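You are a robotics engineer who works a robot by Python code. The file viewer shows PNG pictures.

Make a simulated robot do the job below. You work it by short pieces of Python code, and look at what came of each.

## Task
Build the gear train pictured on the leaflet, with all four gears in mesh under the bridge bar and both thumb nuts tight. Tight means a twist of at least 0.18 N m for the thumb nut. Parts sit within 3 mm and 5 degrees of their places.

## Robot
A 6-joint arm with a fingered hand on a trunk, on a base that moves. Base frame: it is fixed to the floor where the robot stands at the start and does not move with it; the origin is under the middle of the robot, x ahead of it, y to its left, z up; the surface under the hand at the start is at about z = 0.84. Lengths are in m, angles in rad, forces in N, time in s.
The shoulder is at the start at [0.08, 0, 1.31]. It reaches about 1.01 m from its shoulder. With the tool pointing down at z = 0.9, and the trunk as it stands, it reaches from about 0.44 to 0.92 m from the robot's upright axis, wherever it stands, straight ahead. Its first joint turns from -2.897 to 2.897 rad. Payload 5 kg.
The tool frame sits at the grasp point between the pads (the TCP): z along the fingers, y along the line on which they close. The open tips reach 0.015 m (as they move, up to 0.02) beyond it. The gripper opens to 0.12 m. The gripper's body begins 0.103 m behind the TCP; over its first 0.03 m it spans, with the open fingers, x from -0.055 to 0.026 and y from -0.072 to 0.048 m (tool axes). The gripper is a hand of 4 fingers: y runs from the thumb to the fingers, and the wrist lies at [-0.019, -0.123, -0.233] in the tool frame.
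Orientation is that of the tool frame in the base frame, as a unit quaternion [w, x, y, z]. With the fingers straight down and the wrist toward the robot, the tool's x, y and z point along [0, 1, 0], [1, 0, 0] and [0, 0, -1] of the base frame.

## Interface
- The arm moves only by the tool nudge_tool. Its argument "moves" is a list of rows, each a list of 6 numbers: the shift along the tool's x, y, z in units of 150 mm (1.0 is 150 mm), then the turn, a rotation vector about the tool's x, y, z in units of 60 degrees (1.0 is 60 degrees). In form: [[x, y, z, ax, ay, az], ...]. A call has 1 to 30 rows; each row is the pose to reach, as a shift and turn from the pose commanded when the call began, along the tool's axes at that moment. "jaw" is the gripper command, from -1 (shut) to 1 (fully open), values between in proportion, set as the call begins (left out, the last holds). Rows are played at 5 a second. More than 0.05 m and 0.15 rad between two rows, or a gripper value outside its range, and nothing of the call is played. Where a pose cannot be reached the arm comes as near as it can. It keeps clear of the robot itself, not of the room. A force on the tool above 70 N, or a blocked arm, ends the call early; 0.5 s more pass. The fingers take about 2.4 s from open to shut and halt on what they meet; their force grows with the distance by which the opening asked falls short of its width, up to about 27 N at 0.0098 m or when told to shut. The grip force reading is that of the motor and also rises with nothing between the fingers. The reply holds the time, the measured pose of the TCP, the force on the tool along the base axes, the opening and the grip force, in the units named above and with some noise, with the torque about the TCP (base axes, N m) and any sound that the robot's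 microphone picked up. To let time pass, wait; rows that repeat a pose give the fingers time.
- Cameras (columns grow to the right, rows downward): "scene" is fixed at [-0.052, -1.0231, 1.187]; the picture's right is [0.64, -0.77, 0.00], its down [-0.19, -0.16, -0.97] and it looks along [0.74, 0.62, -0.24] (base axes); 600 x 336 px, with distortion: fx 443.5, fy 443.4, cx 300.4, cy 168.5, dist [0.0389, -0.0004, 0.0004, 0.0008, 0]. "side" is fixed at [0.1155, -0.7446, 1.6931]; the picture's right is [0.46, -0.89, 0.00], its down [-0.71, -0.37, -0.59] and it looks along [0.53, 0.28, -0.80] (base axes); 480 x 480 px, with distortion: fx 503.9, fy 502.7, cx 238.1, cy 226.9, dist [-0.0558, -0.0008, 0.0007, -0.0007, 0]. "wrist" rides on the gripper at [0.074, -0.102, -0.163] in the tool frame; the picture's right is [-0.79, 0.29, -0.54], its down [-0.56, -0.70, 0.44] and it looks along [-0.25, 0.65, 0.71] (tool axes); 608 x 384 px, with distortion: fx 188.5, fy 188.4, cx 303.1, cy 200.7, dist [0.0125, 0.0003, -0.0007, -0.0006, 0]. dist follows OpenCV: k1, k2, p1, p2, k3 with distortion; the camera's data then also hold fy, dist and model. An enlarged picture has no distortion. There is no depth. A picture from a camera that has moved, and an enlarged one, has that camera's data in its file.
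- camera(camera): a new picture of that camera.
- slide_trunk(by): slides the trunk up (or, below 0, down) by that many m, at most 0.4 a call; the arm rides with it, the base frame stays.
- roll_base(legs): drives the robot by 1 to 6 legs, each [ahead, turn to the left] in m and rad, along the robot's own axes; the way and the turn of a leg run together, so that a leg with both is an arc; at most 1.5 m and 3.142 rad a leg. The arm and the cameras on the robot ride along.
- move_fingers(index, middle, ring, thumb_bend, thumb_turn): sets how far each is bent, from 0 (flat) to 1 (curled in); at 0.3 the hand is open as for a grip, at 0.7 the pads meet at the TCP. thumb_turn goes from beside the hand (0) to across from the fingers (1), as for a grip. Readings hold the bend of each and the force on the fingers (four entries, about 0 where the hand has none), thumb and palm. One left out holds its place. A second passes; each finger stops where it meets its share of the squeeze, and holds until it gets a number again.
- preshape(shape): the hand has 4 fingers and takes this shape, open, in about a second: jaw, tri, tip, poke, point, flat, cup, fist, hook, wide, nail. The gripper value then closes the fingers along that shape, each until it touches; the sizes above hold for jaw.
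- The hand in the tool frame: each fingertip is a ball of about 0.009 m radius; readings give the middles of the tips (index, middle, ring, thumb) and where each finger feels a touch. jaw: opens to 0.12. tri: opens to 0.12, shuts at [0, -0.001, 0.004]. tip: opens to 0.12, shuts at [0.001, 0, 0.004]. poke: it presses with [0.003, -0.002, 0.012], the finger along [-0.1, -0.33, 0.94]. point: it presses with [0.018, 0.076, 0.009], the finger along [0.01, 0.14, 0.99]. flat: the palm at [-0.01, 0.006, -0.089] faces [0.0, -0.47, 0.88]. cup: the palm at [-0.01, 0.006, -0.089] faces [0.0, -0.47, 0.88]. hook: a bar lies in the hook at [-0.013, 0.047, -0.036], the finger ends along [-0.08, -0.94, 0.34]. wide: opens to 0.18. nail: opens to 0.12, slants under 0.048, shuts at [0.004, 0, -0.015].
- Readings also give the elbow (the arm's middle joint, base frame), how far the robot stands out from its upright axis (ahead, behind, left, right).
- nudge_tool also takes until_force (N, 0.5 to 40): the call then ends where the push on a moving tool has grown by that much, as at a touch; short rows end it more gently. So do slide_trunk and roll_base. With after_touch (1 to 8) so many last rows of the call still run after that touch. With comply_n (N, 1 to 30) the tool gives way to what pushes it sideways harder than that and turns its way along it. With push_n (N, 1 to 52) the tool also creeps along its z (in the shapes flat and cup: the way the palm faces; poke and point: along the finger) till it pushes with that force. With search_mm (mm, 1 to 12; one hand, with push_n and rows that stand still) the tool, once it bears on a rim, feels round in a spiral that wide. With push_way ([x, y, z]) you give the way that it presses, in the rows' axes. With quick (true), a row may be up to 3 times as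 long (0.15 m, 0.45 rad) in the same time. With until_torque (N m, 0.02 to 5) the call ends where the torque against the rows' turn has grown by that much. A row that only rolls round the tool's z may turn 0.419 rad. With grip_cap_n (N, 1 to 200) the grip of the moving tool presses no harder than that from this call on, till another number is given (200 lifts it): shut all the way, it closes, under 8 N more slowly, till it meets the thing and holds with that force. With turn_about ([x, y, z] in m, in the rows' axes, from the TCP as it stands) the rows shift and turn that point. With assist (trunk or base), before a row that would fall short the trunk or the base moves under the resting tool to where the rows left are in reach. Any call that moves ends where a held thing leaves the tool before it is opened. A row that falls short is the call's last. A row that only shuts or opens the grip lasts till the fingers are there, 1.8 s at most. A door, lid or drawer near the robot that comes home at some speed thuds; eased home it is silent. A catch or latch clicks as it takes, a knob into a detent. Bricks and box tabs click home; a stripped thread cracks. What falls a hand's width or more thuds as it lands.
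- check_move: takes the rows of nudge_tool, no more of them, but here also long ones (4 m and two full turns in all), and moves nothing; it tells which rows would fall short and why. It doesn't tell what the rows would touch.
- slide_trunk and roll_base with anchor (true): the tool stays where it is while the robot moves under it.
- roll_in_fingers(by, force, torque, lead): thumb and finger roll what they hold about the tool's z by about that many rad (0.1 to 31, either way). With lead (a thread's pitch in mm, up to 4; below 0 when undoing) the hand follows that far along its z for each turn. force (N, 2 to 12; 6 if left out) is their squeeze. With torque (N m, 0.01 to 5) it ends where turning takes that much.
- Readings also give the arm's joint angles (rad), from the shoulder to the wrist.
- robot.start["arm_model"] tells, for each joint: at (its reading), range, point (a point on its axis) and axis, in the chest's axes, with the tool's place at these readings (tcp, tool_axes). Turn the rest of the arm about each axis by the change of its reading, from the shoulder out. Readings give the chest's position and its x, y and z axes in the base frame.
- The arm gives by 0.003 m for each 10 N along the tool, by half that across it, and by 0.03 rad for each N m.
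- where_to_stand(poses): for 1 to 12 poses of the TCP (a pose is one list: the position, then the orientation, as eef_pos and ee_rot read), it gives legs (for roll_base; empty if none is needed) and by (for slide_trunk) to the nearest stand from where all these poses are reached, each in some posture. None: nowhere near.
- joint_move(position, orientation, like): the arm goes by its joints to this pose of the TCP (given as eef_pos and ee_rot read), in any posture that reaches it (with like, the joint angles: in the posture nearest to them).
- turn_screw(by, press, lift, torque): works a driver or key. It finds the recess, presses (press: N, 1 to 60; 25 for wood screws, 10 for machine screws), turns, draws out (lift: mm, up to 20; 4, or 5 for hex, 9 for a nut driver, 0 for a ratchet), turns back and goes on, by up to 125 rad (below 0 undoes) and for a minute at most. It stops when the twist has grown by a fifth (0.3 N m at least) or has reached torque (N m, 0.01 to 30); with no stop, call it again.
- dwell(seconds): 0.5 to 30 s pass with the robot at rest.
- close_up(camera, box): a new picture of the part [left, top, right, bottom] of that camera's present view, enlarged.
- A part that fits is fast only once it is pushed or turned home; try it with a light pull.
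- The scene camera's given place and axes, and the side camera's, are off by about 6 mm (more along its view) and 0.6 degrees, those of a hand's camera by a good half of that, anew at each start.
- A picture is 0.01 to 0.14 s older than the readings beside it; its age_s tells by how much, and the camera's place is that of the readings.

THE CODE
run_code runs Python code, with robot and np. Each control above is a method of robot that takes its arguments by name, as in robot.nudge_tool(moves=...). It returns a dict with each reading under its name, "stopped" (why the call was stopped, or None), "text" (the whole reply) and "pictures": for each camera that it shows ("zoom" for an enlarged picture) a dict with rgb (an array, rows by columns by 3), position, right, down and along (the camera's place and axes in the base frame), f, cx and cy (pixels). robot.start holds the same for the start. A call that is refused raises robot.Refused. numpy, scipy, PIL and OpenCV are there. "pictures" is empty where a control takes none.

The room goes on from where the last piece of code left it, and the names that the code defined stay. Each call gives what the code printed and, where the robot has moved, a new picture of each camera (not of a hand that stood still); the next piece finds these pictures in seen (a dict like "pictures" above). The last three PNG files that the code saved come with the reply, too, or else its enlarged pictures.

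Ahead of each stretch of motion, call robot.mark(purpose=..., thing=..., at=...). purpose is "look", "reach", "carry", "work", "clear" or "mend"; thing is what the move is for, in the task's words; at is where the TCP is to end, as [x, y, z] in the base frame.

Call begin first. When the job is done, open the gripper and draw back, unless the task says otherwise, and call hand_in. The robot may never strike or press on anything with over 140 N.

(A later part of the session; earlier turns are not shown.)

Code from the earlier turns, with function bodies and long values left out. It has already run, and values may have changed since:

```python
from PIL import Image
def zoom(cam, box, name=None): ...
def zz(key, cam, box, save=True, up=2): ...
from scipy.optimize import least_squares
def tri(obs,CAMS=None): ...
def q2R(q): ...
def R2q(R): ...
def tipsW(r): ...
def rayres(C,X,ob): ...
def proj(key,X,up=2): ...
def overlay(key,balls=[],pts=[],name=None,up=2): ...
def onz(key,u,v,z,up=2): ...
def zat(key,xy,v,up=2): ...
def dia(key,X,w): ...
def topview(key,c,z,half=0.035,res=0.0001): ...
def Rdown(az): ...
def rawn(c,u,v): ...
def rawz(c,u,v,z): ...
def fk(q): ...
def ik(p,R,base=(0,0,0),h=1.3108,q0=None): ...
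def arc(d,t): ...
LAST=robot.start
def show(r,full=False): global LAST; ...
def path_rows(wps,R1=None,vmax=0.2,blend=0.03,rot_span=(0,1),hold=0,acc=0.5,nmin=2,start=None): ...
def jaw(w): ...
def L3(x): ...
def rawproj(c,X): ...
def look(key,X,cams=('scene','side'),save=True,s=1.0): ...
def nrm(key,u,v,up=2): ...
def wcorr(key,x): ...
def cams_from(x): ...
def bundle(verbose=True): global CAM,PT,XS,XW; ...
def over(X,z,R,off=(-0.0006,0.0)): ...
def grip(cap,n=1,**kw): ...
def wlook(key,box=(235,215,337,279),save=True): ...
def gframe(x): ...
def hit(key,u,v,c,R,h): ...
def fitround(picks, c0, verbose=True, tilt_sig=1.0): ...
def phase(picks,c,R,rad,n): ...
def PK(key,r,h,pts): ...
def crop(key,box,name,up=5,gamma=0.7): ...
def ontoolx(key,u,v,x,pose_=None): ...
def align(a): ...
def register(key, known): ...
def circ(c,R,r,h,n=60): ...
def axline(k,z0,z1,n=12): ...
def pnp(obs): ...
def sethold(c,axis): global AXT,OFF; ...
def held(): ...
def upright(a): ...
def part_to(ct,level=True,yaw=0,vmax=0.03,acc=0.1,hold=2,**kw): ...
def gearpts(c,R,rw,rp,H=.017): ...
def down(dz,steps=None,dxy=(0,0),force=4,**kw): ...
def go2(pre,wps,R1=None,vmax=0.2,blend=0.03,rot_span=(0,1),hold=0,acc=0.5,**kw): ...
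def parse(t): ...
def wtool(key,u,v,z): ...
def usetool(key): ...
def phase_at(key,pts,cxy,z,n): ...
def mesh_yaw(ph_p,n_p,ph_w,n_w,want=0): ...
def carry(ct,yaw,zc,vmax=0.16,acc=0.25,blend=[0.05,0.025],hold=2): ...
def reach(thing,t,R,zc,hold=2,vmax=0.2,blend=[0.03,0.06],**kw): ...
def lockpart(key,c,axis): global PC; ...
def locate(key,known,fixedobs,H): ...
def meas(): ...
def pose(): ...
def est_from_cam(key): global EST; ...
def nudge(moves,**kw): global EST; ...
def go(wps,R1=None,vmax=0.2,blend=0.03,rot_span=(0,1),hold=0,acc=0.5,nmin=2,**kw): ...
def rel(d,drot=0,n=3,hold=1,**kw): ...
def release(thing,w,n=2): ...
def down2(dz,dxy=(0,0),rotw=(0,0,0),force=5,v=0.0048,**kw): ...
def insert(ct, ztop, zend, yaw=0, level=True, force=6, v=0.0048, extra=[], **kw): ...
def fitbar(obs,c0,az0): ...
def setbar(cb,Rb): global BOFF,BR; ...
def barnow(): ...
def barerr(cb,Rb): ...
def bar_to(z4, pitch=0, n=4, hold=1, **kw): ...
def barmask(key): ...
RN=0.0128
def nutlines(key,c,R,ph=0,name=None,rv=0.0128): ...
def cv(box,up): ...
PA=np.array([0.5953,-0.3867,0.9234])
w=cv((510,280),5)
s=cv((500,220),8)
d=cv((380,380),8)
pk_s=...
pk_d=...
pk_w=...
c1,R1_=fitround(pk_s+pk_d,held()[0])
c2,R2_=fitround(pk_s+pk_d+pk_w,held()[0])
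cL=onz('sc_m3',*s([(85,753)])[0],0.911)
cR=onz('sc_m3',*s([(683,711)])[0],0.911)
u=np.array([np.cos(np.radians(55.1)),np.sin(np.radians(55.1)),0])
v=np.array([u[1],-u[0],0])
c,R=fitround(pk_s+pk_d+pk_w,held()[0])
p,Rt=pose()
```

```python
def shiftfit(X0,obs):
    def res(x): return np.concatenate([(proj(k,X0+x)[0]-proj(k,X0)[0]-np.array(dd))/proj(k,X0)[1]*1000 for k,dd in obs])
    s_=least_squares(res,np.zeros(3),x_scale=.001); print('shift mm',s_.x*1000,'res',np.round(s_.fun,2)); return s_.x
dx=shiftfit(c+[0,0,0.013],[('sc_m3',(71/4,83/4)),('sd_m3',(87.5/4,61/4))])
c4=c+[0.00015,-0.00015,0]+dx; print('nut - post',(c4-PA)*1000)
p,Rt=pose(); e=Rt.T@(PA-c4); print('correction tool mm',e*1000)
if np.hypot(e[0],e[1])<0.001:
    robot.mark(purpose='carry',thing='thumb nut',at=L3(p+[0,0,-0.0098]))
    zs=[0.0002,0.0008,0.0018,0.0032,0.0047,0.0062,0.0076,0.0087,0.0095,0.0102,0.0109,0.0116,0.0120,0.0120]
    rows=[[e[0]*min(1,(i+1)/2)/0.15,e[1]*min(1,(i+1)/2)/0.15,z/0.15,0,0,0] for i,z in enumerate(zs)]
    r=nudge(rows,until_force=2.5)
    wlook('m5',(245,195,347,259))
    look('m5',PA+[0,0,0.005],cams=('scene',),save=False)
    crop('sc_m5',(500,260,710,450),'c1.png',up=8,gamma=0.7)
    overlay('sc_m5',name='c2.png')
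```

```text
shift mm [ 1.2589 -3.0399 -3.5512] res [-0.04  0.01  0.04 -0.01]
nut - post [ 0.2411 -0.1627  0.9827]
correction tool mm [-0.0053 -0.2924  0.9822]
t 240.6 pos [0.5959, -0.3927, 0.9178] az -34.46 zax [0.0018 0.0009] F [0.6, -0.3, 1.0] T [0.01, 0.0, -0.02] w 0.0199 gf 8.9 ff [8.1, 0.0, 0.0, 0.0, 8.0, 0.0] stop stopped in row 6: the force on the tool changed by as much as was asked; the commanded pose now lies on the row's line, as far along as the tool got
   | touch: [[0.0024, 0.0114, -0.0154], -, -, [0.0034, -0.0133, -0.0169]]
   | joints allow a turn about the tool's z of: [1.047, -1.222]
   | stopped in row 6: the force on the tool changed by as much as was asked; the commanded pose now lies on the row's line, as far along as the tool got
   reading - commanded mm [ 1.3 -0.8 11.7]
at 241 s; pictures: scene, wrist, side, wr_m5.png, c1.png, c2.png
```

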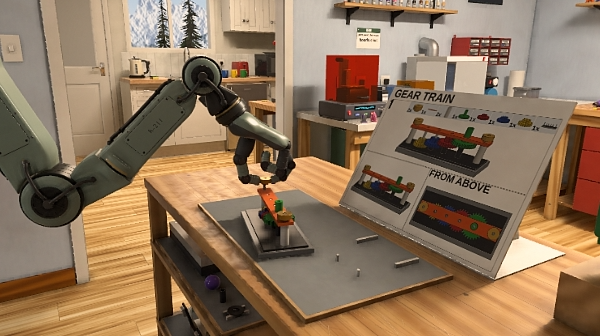

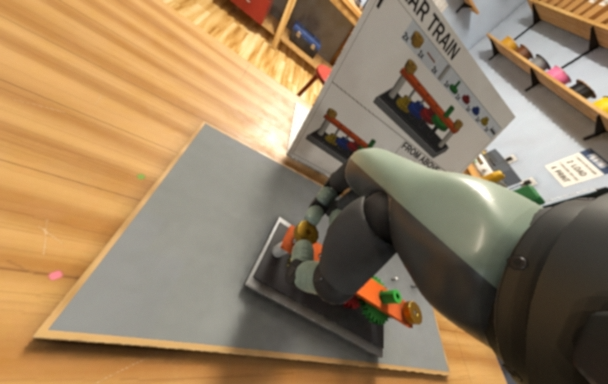

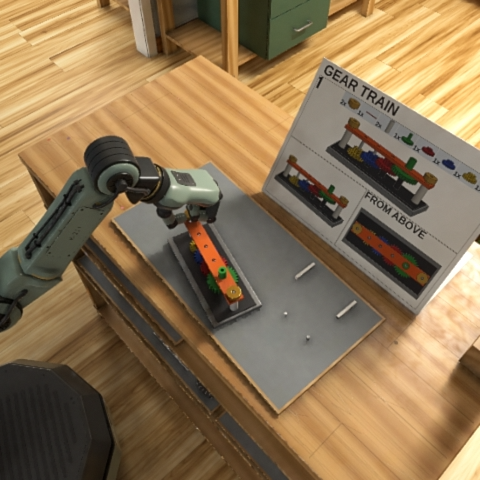

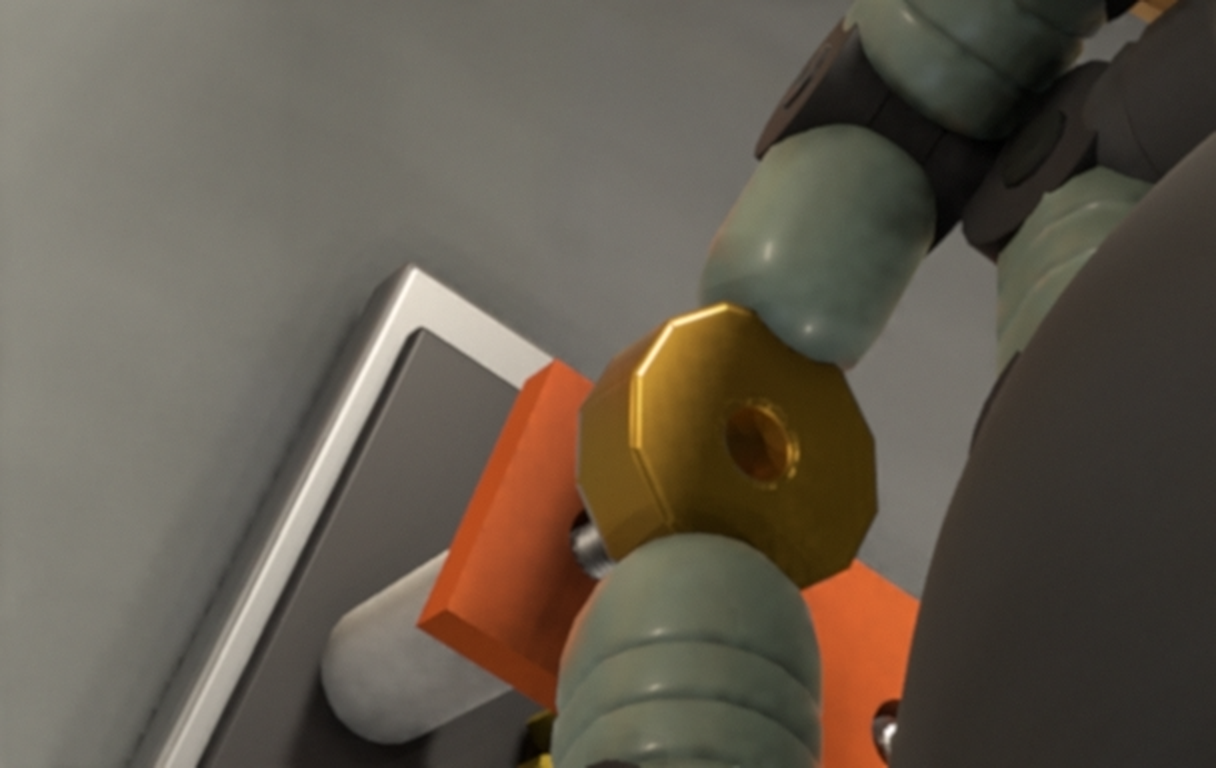

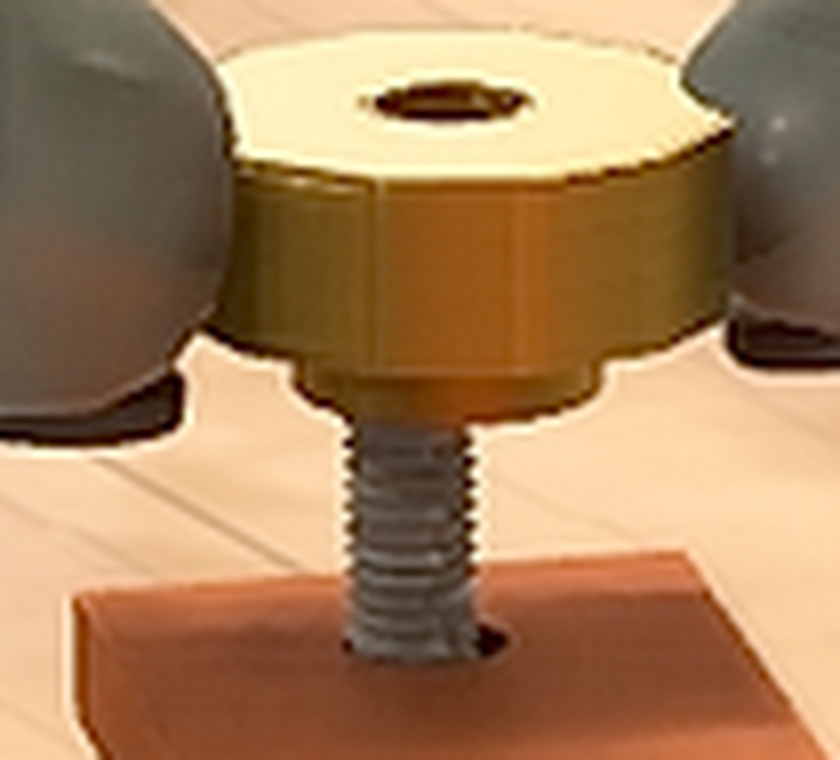

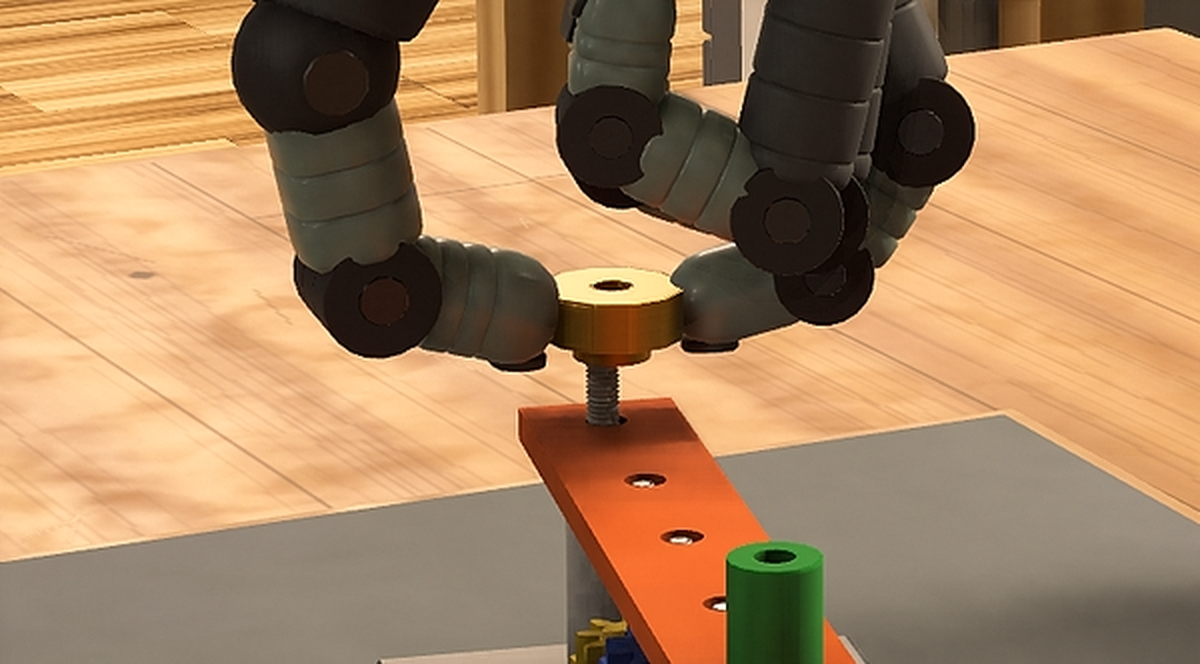

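```python
look('m5',PA+[0,0,0.005],cams=('side',),save=False)
crop('sd_m5',(380,380,600,640),'c4.png',up=8,gamma=0.6)
print(LAST['text'])
```

```text
time: 240.6
eef_pos: [0.5959, -0.3927, 0.9178]
ee_rot: [0.0, 0.885, 0.466, 0.001]
force: [0.6, -0.3, 1.0]
torque: [0.01, 0.0, -0.02]
grip_width: 0.0199
grip_force: 8.9
shape: nail
bend: [0.73, 1.0, 1.0, 0.48, 1.0]
finger forces: [8.1, 0.0, 0.0, 0.0, 8.0, 0.0]
fingertips: [[0.0032, 0.0181, -0.0151], [-0.0109, -0.0023, -0.0699], [-0.0328, -0.005, -0.0782], [0.0033, -0.0206, -0.0173]]
touch: [[0.0024, 0.0114, -0.0154], -, -, [0.0034, -0.0133, -0.0169]]
joint angles: [-0.031, 0.316, 0.0, 2.047, 0.033, -1.717, -0.033]
elbow: [0.269, -0.1738, 0.936]
joints allow a turn about the tool's z of: [1.047, -1.222]
trunk travel left (down, up): [-0.589, 0.251]
robot x, y, heading: [0.0785, -0.0255, -0.68]
stands out: [0.699, 0.296, 0.338, 0.338]
chest position: [0.0788, -0.0274, 1.3102]
chest axes: [[0.7749, -0.6321, 0.0002], [0.6321, 0.7749, 0.0], [-0.0002, 0.0002, 1.0]]
stopped in row 6: the force on the tool changed by as much as was asked; the commanded pose now lies on the row's line, as far along as the tool got
at 241 s; pictures: c4.png
```

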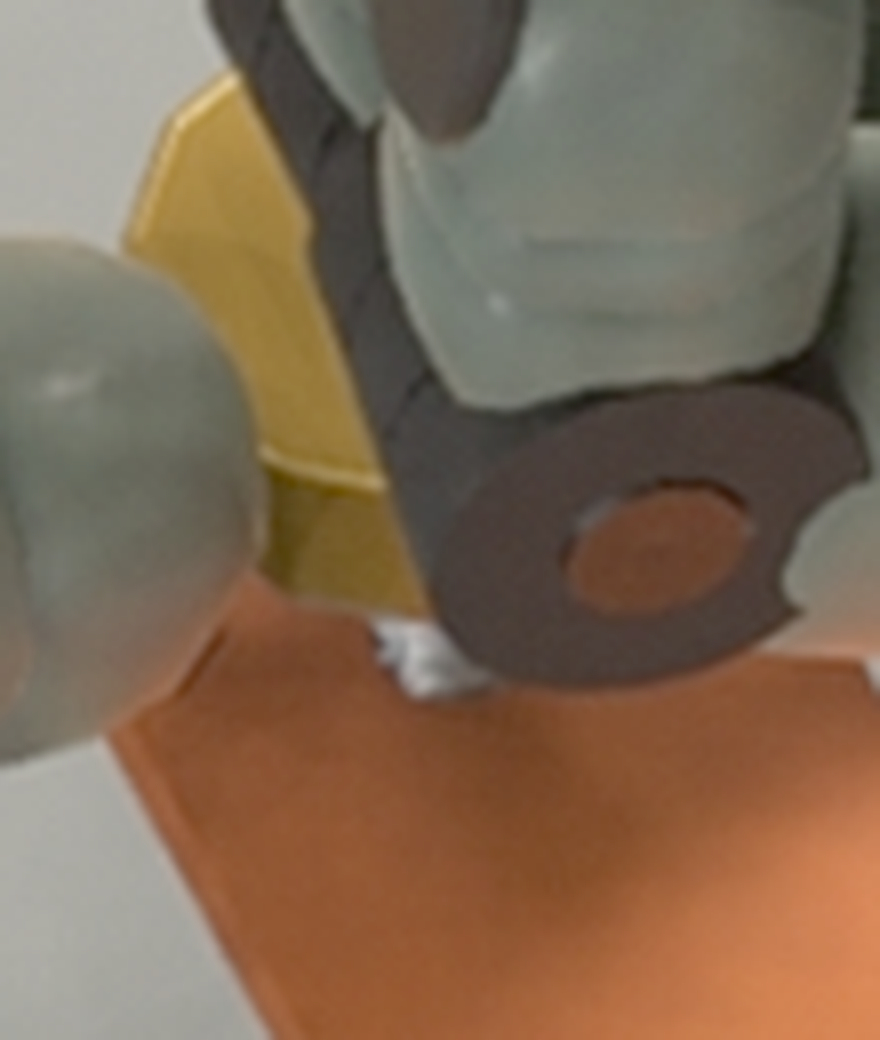

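```python
dx=shiftfit(c4+[0,0,0.013],[('sc_m3',(35/4,8/4)),('sd_m3',(36/4,-6/4))])
c5=c4+dx; print('nut - post',(c5-PA)*1000)
p,Rt=pose(); e=Rt.T@(PA-c5); print('correction tool mm',e*1000)
robot.mark(purpose='mend',thing='thumb nut',at=L3(p+Rt@np.array([e[0],e[1],-0.0003])))
rows=[[e[0]*f/0.15,e[1]*f/0.15,z/0.15,0,0,0] for f,z in [(0.2,-0.0005),(0.7,-0.0005),(1,-0.0003),(1,-0.0003),(1,-0.0003)]]
r=nudge(rows)
look('m6',PA+[0,0,0.005],cams=('scene','side'),save=False)
crop('sc_m6',(500,220,710,450),'c1.png',up=8,gamma=0.7)
crop('sd_m6',(380,380,600,640),'c4.png',up=8,gamma=0.6)
```

```text
shift mm [ 1.2496 -0.9117 -0.4702] res [-0.02  0.    0.02 -0.01]
nut - post [ 1.4907 -1.0744  0.5125]
correction tool mm [ 0.0414 -1.8375  0.5108]
t 241.6 pos [0.5938, -0.3924, 0.9184] az -34.46 zax [0.0008 0.0027] F [0.3, 0.1, -0.3] T [0.0, -0.02, 0.02] w 0.0194 gf 8.8 ff [7.4, 0.1, 0.1, 0.0, 7.6, 0.1] stop None
   | mean force: [0.35, 0.15, 0.41]
   | touch: [[0.0025, 0.0118, -0.0149], -, -, [0.0039, -0.0129, -0.015]]
   | joints allow a turn about the tool's z of: [1.047, -1.222]
   reading - commanded mm [ 0.3 -1.3  0.3]
at 242 s; pictures: scene, wrist, side, c1.png, c4.png
```

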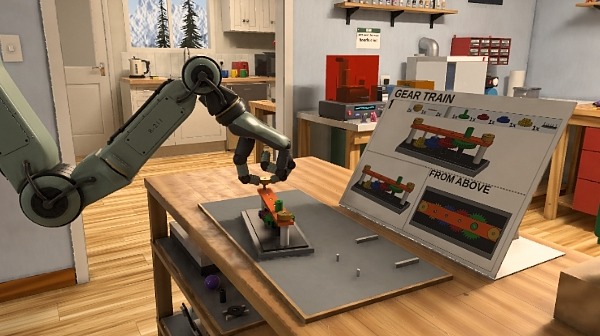

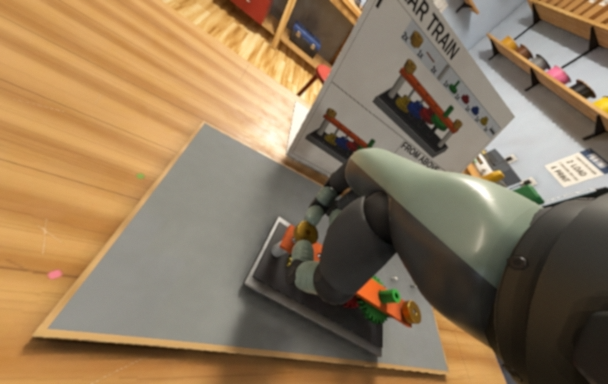

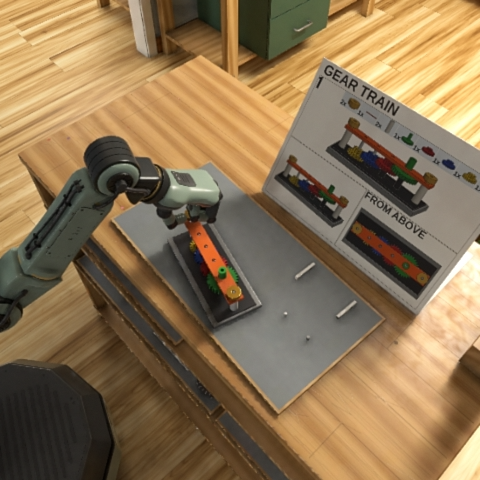

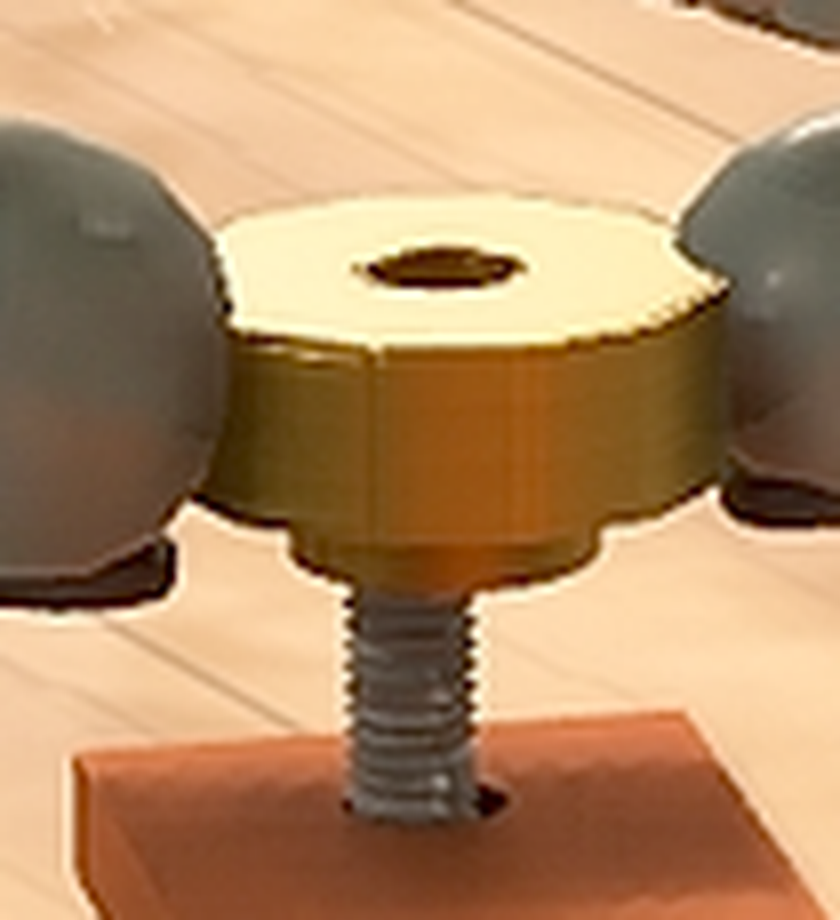

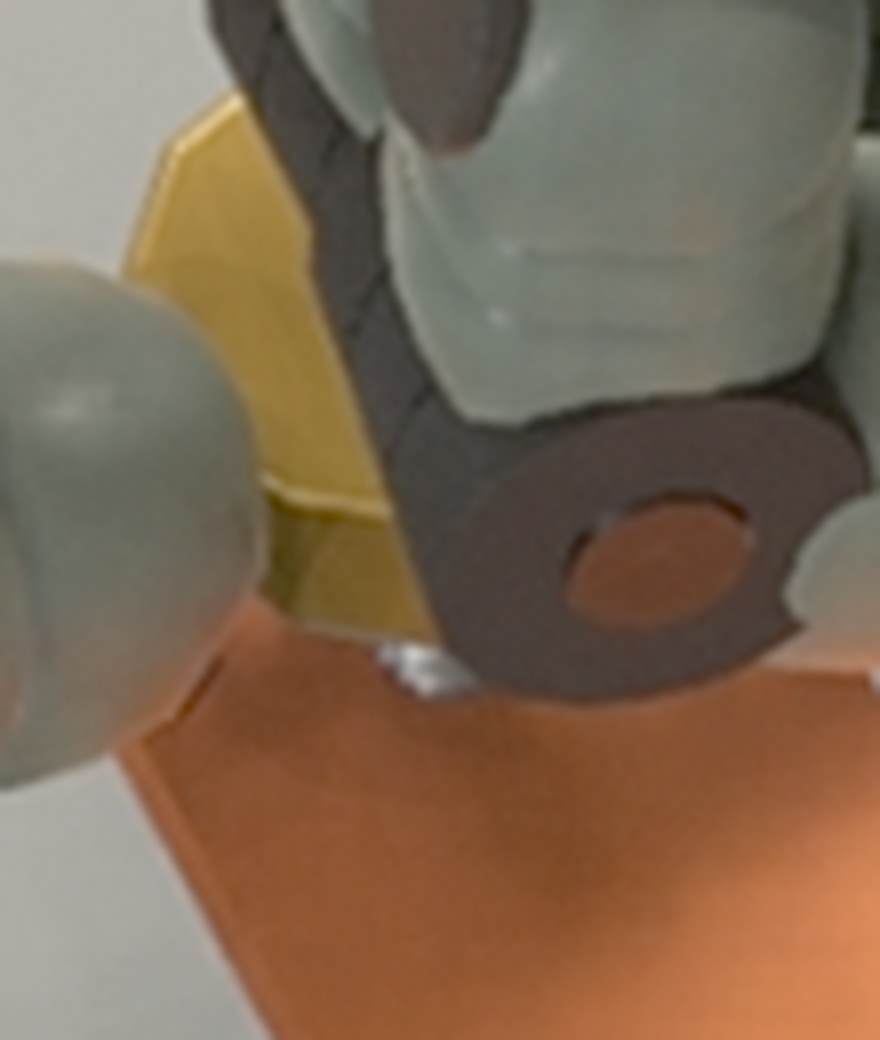

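```python
dx=shiftfit(c5+[0,0,0.013],[('sc_m3',(-6/4,6/4)),('sd_m3',(0/4,26/4))])
c6=c5+dx; print('nut - post',(c6-PA)*1000)
p,Rt=pose(); e=Rt.T@(PA-c6); print('correction tool mm',e*1000)
robot.mark(purpose='mend',thing='thumb nut',at=L3(p+Rt@np.array([e[0],e[1],-0.0002])))
rows=[[e[0]*f/0.15,e[1]*f/0.15,z/0.15,0,0,0] for f,z in [(0.6,-0.0003),(1,-0.0002),(1,-0.0002),(1,-0.0002),(1,-0.0002)]]
r=nudge(rows)
look('m7',PA+[0,0,0.005],cams=('scene','side'),save=False)
crop('sc_m7',(500,220,710,450),'c1.png',up=8,gamma=0.7)
crop('sd_m7',(380,380,600,640),'c4.png',up=8,gamma=0.6)
```

```text
shift mm [-1.1799 -0.7426  0.103 ] res [-0.02  0.    0.02 -0.01]
nut - post [ 0.3108 -1.8169  0.6155]
correction tool mm [ 1.3209 -1.2845  0.618 ]
t 242.7 pos [0.5932, -0.3887, 0.9176] az -34.46 zax [0.0008 0.0027] F [0.1, -0.5, -0.4] T [-0.01, 0.01, 0.0] w 0.0194 gf 9.8 ff [7.5, 0.0, 0.0, 0.1, 7.5, 0.1] stop None
   | mean force: [0.21, 0.0, -0.34]
   | touch: [[0.0038, 0.0119, -0.015], -, -, [0.0039, -0.013, -0.0166]]
   | joints allow a turn about the tool's z of: [1.047, -1.222]
   reading - commanded mm [-0.   0.9 -0.8]
at 243 s; pictures: scene, wrist, side, c1.png, c4.png
```

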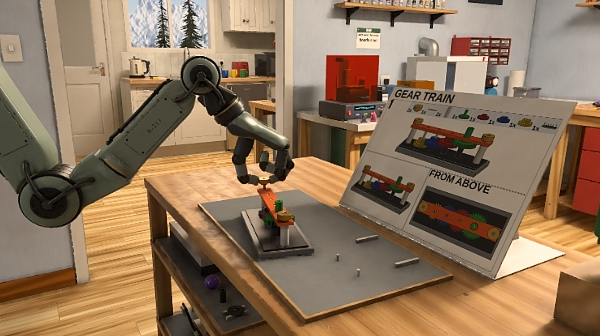

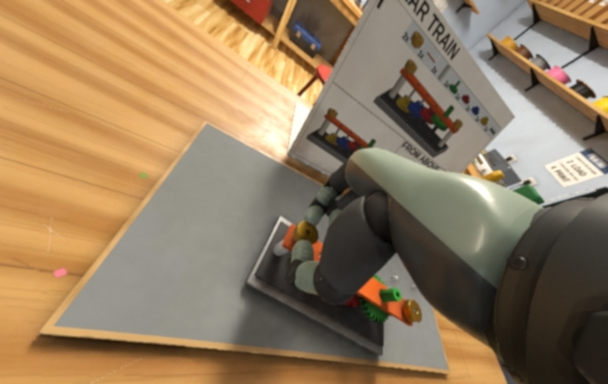

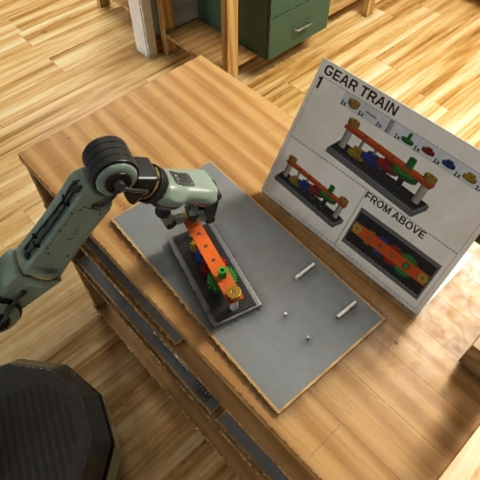

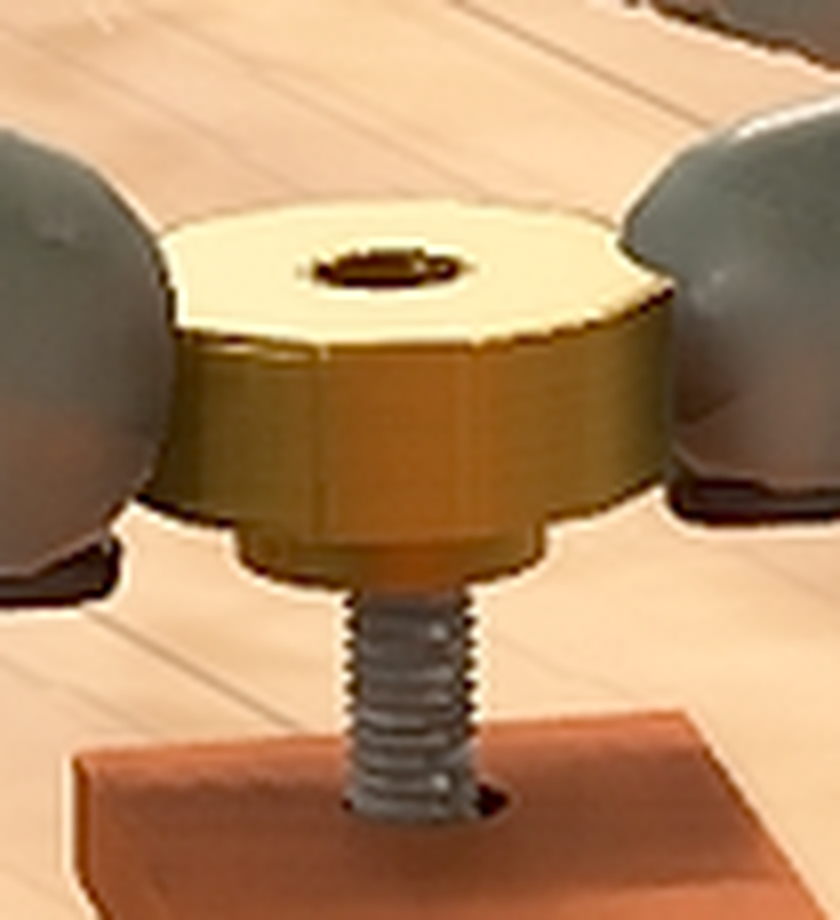

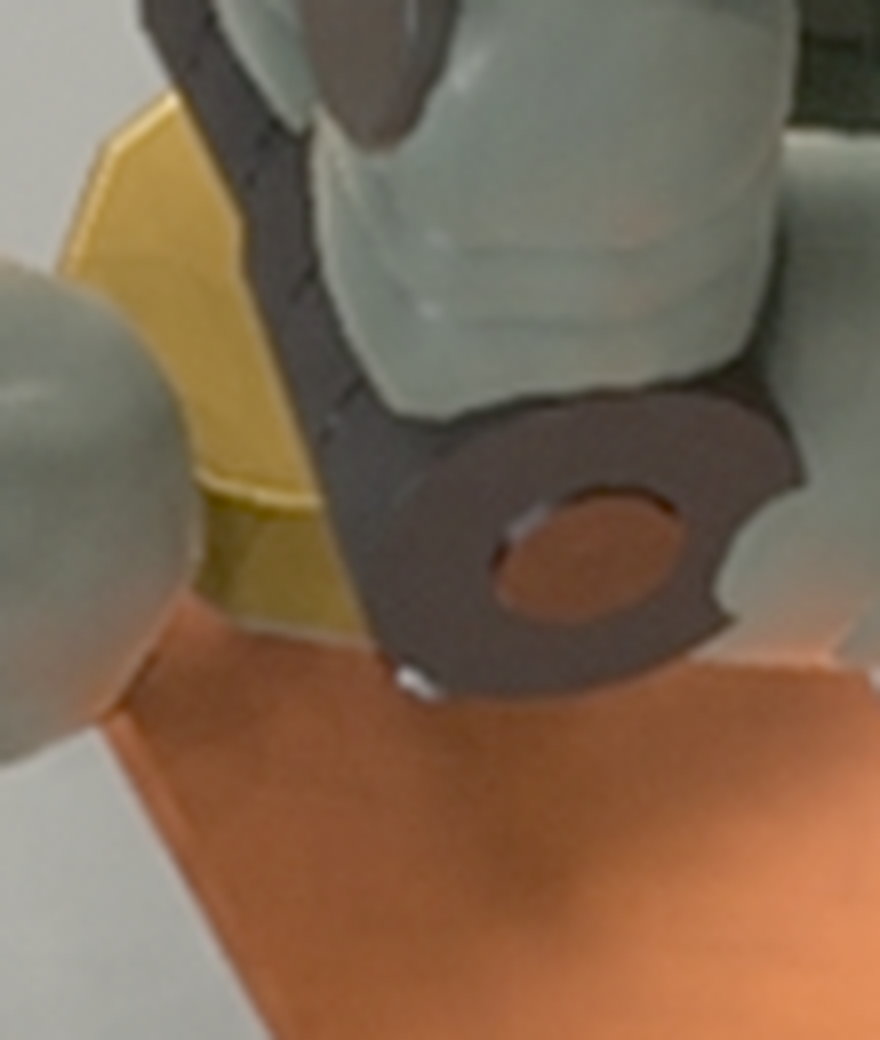

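```python
dx=shiftfit(c6+[0,0,0.013],[('sc_m3',(-53/4,1/4)),('sd_m3',(-65/4,-2/4))])
c7=c6+dx; print('nut - post',(c7-PA)*1000)
p,Rt=pose(); e=Rt.T@(PA-c7); print('correction tool mm',e*1000)
e=e*0.85
robot.mark(purpose='carry',thing='thumb nut',at=L3(p+Rt@np.array([e[0],e[1],0.0088])))
fz=[(0.7,0),(1,0),(1,0.0003),(1,0.0008),(1,0.0014),(1,0.0022),(1,0.0032),(1,0.0043),(1,0.0054),(1,0.0065),(1,0.0075),(1,0.0084),(1,0.0092),(1,0.0099),(1,0.0106),(1,0.0112),(1,0.0112)]
rows=[[e[0]*f/0.15,e[1]*f/0.15,z/0.15,0,0,0] for f,z in fz]
r=nudge(rows,until_force=2.5)
wlook('m8',(245,195,347,259))
look('m8',PA+[0,0,0.005],cams=('scene',),save=False)
crop('sc_m8',(500,260,710,450),'c1.png',up=8,gamma=0.7)
overlay('sc_m8',name='c2.png')
```

```text
shift mm [-0.891   2.4771 -0.3165] res [-0.04  0.01  0.04 -0.02]
nut - post [-0.5803  0.6602  0.299 ]
correction tool mm [-0.2167  0.8521  0.2983]
t 244.8 pos [0.5934, -0.3902, 0.9157] az -34.46 zax [0.0008 0.0027] F [0.4, 0.3, -1.1] T [-0.02, 0.05, -0.02] w 0.0194 gf 9.5 ff [8.0, 0.0, 0.0, 0.0, 7.0, 0.1] stop stopped in row 8: the force on the tool changed by as much as was asked; the commanded pose now lies on the row's line, as far along as the tool got
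   | touch: [[0.0034, 0.0124, -0.0154], -, -, [0.0034, -0.0125, -0.0159]]
   | joints allow a turn about the tool's z of: [1.047, -1.222]
   | stopped in row 8: the force on the tool changed by as much as was asked; the commanded pose now lies on the row's line, as far along as the tool got
   reading - commanded mm [-0.3 -0.3  8.8]
at 245 s; pictures: scene, wrist, side, wr_m8.png, c1.png, c2.png
```

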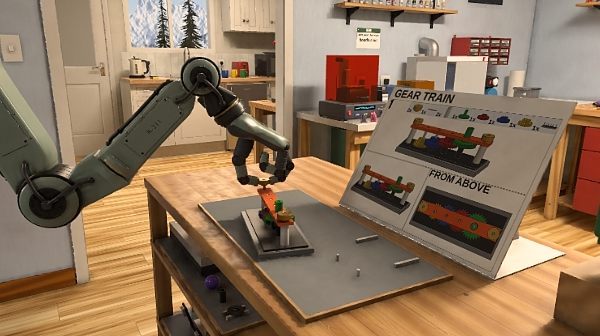

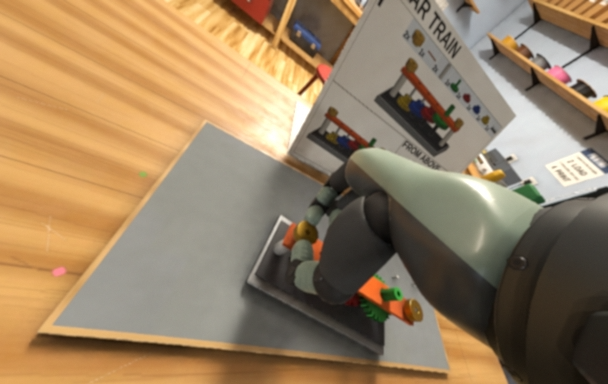

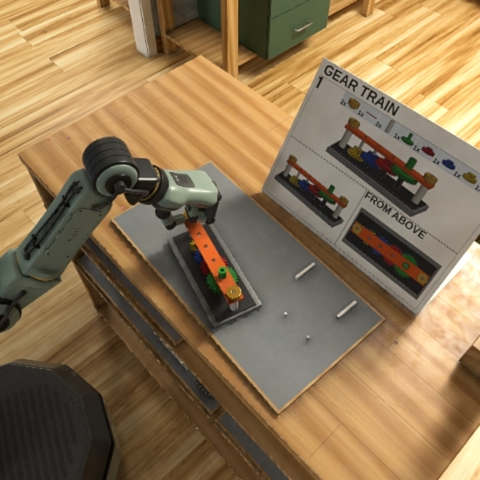

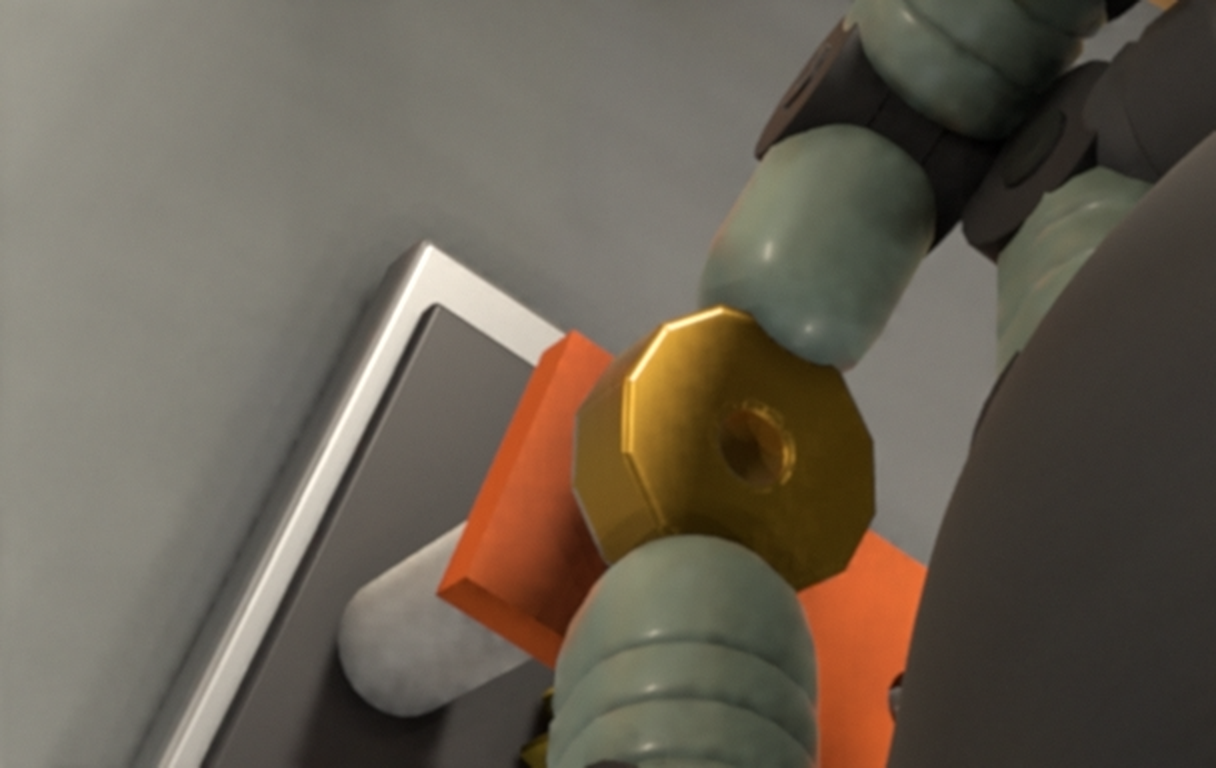

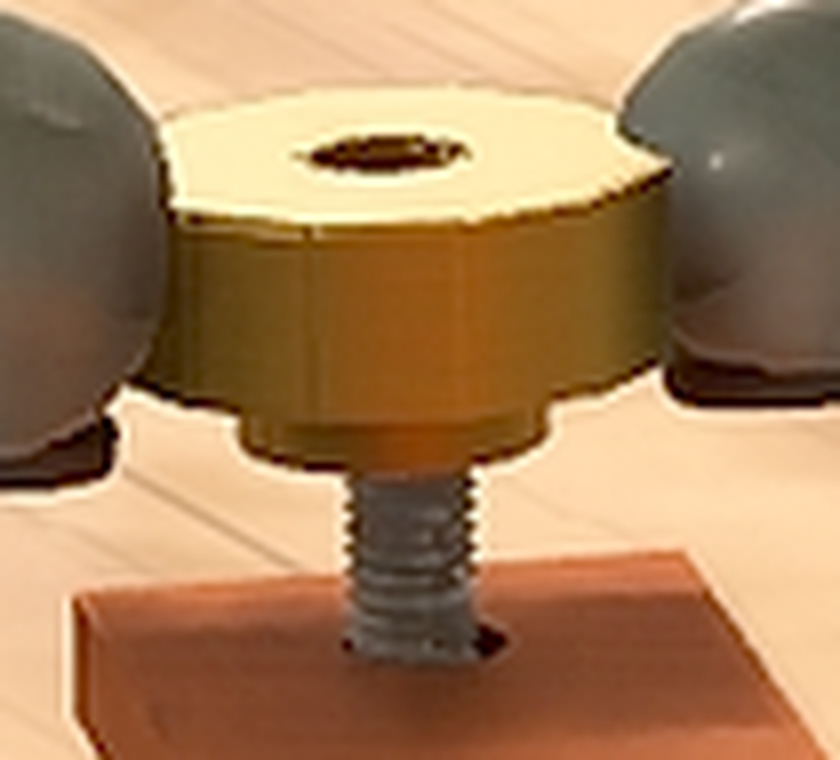

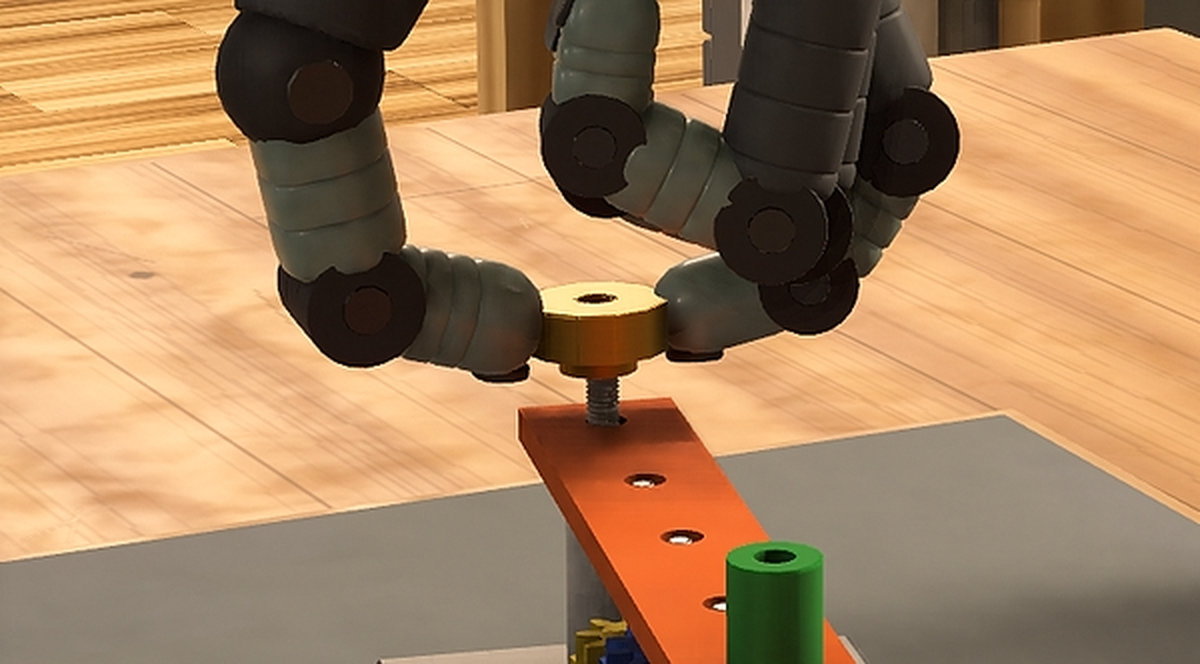

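```python
p,Rt=pose()
robot.mark(purpose='carry',thing='thumb nut',at=L3(p+Rt@np.array([0,0.0005,0.0068])))
fz=[(0.7,0),(1,0.0003),(1,0.0009),(1,0.0018),(1,0.0028),(1,0.0039),(1,0.005),(1,0.006),(1,0.0068),(1,0.0075),(1,0.0082),(1,0.0089),(1,0.0089),(1,0.0089)]
rows=[[-0.0001*f/0.15,0.0006*f/0.15,z/0.15,0,0,0] for f,z in fz]
r=nudge(rows,until_force=3.5)
wlook('m9',(245,195,347,259))
look('m9',PA+[0,0,0.005],cams=('scene',),save=False)
crop('sc_m9',(500,260,710,450),'c1.png',up=8,gamma=0.7)
overlay('sc_m9',name='c2.png')
```

```text
t 247.9 pos [0.5941, -0.3917, 0.909] az -34.46 zax [0.0035 0.0019] F [-1.2, -0.4, 0.2] T [-0.02, -0.06, 0.03] w 0.0194 gf 8.9 ff [8.1, 0.0, 0.0, 0.1, 9.1, 0.0] stop stopped in row 13: the force on the tool changed by as much as was asked; the commanded pose now lies on the row's line, as far along as the tool got
   | touch: [[0.0032, 0.0105, -0.0151], -, -, [0.0053, -0.0129, -0.0166]]
   | joints allow a turn about the tool's z of: [1.047, -1.222]
   | stopped in row 13: the force on the tool changed by as much as was asked; the commanded pose now lies on the row's line, as far along as the tool got
   reading - commanded mm [ 0.  -1.3  2.2]
at 248 s; pictures: scene, wrist, side, wr_m9.png, c1.png, c2.png
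```

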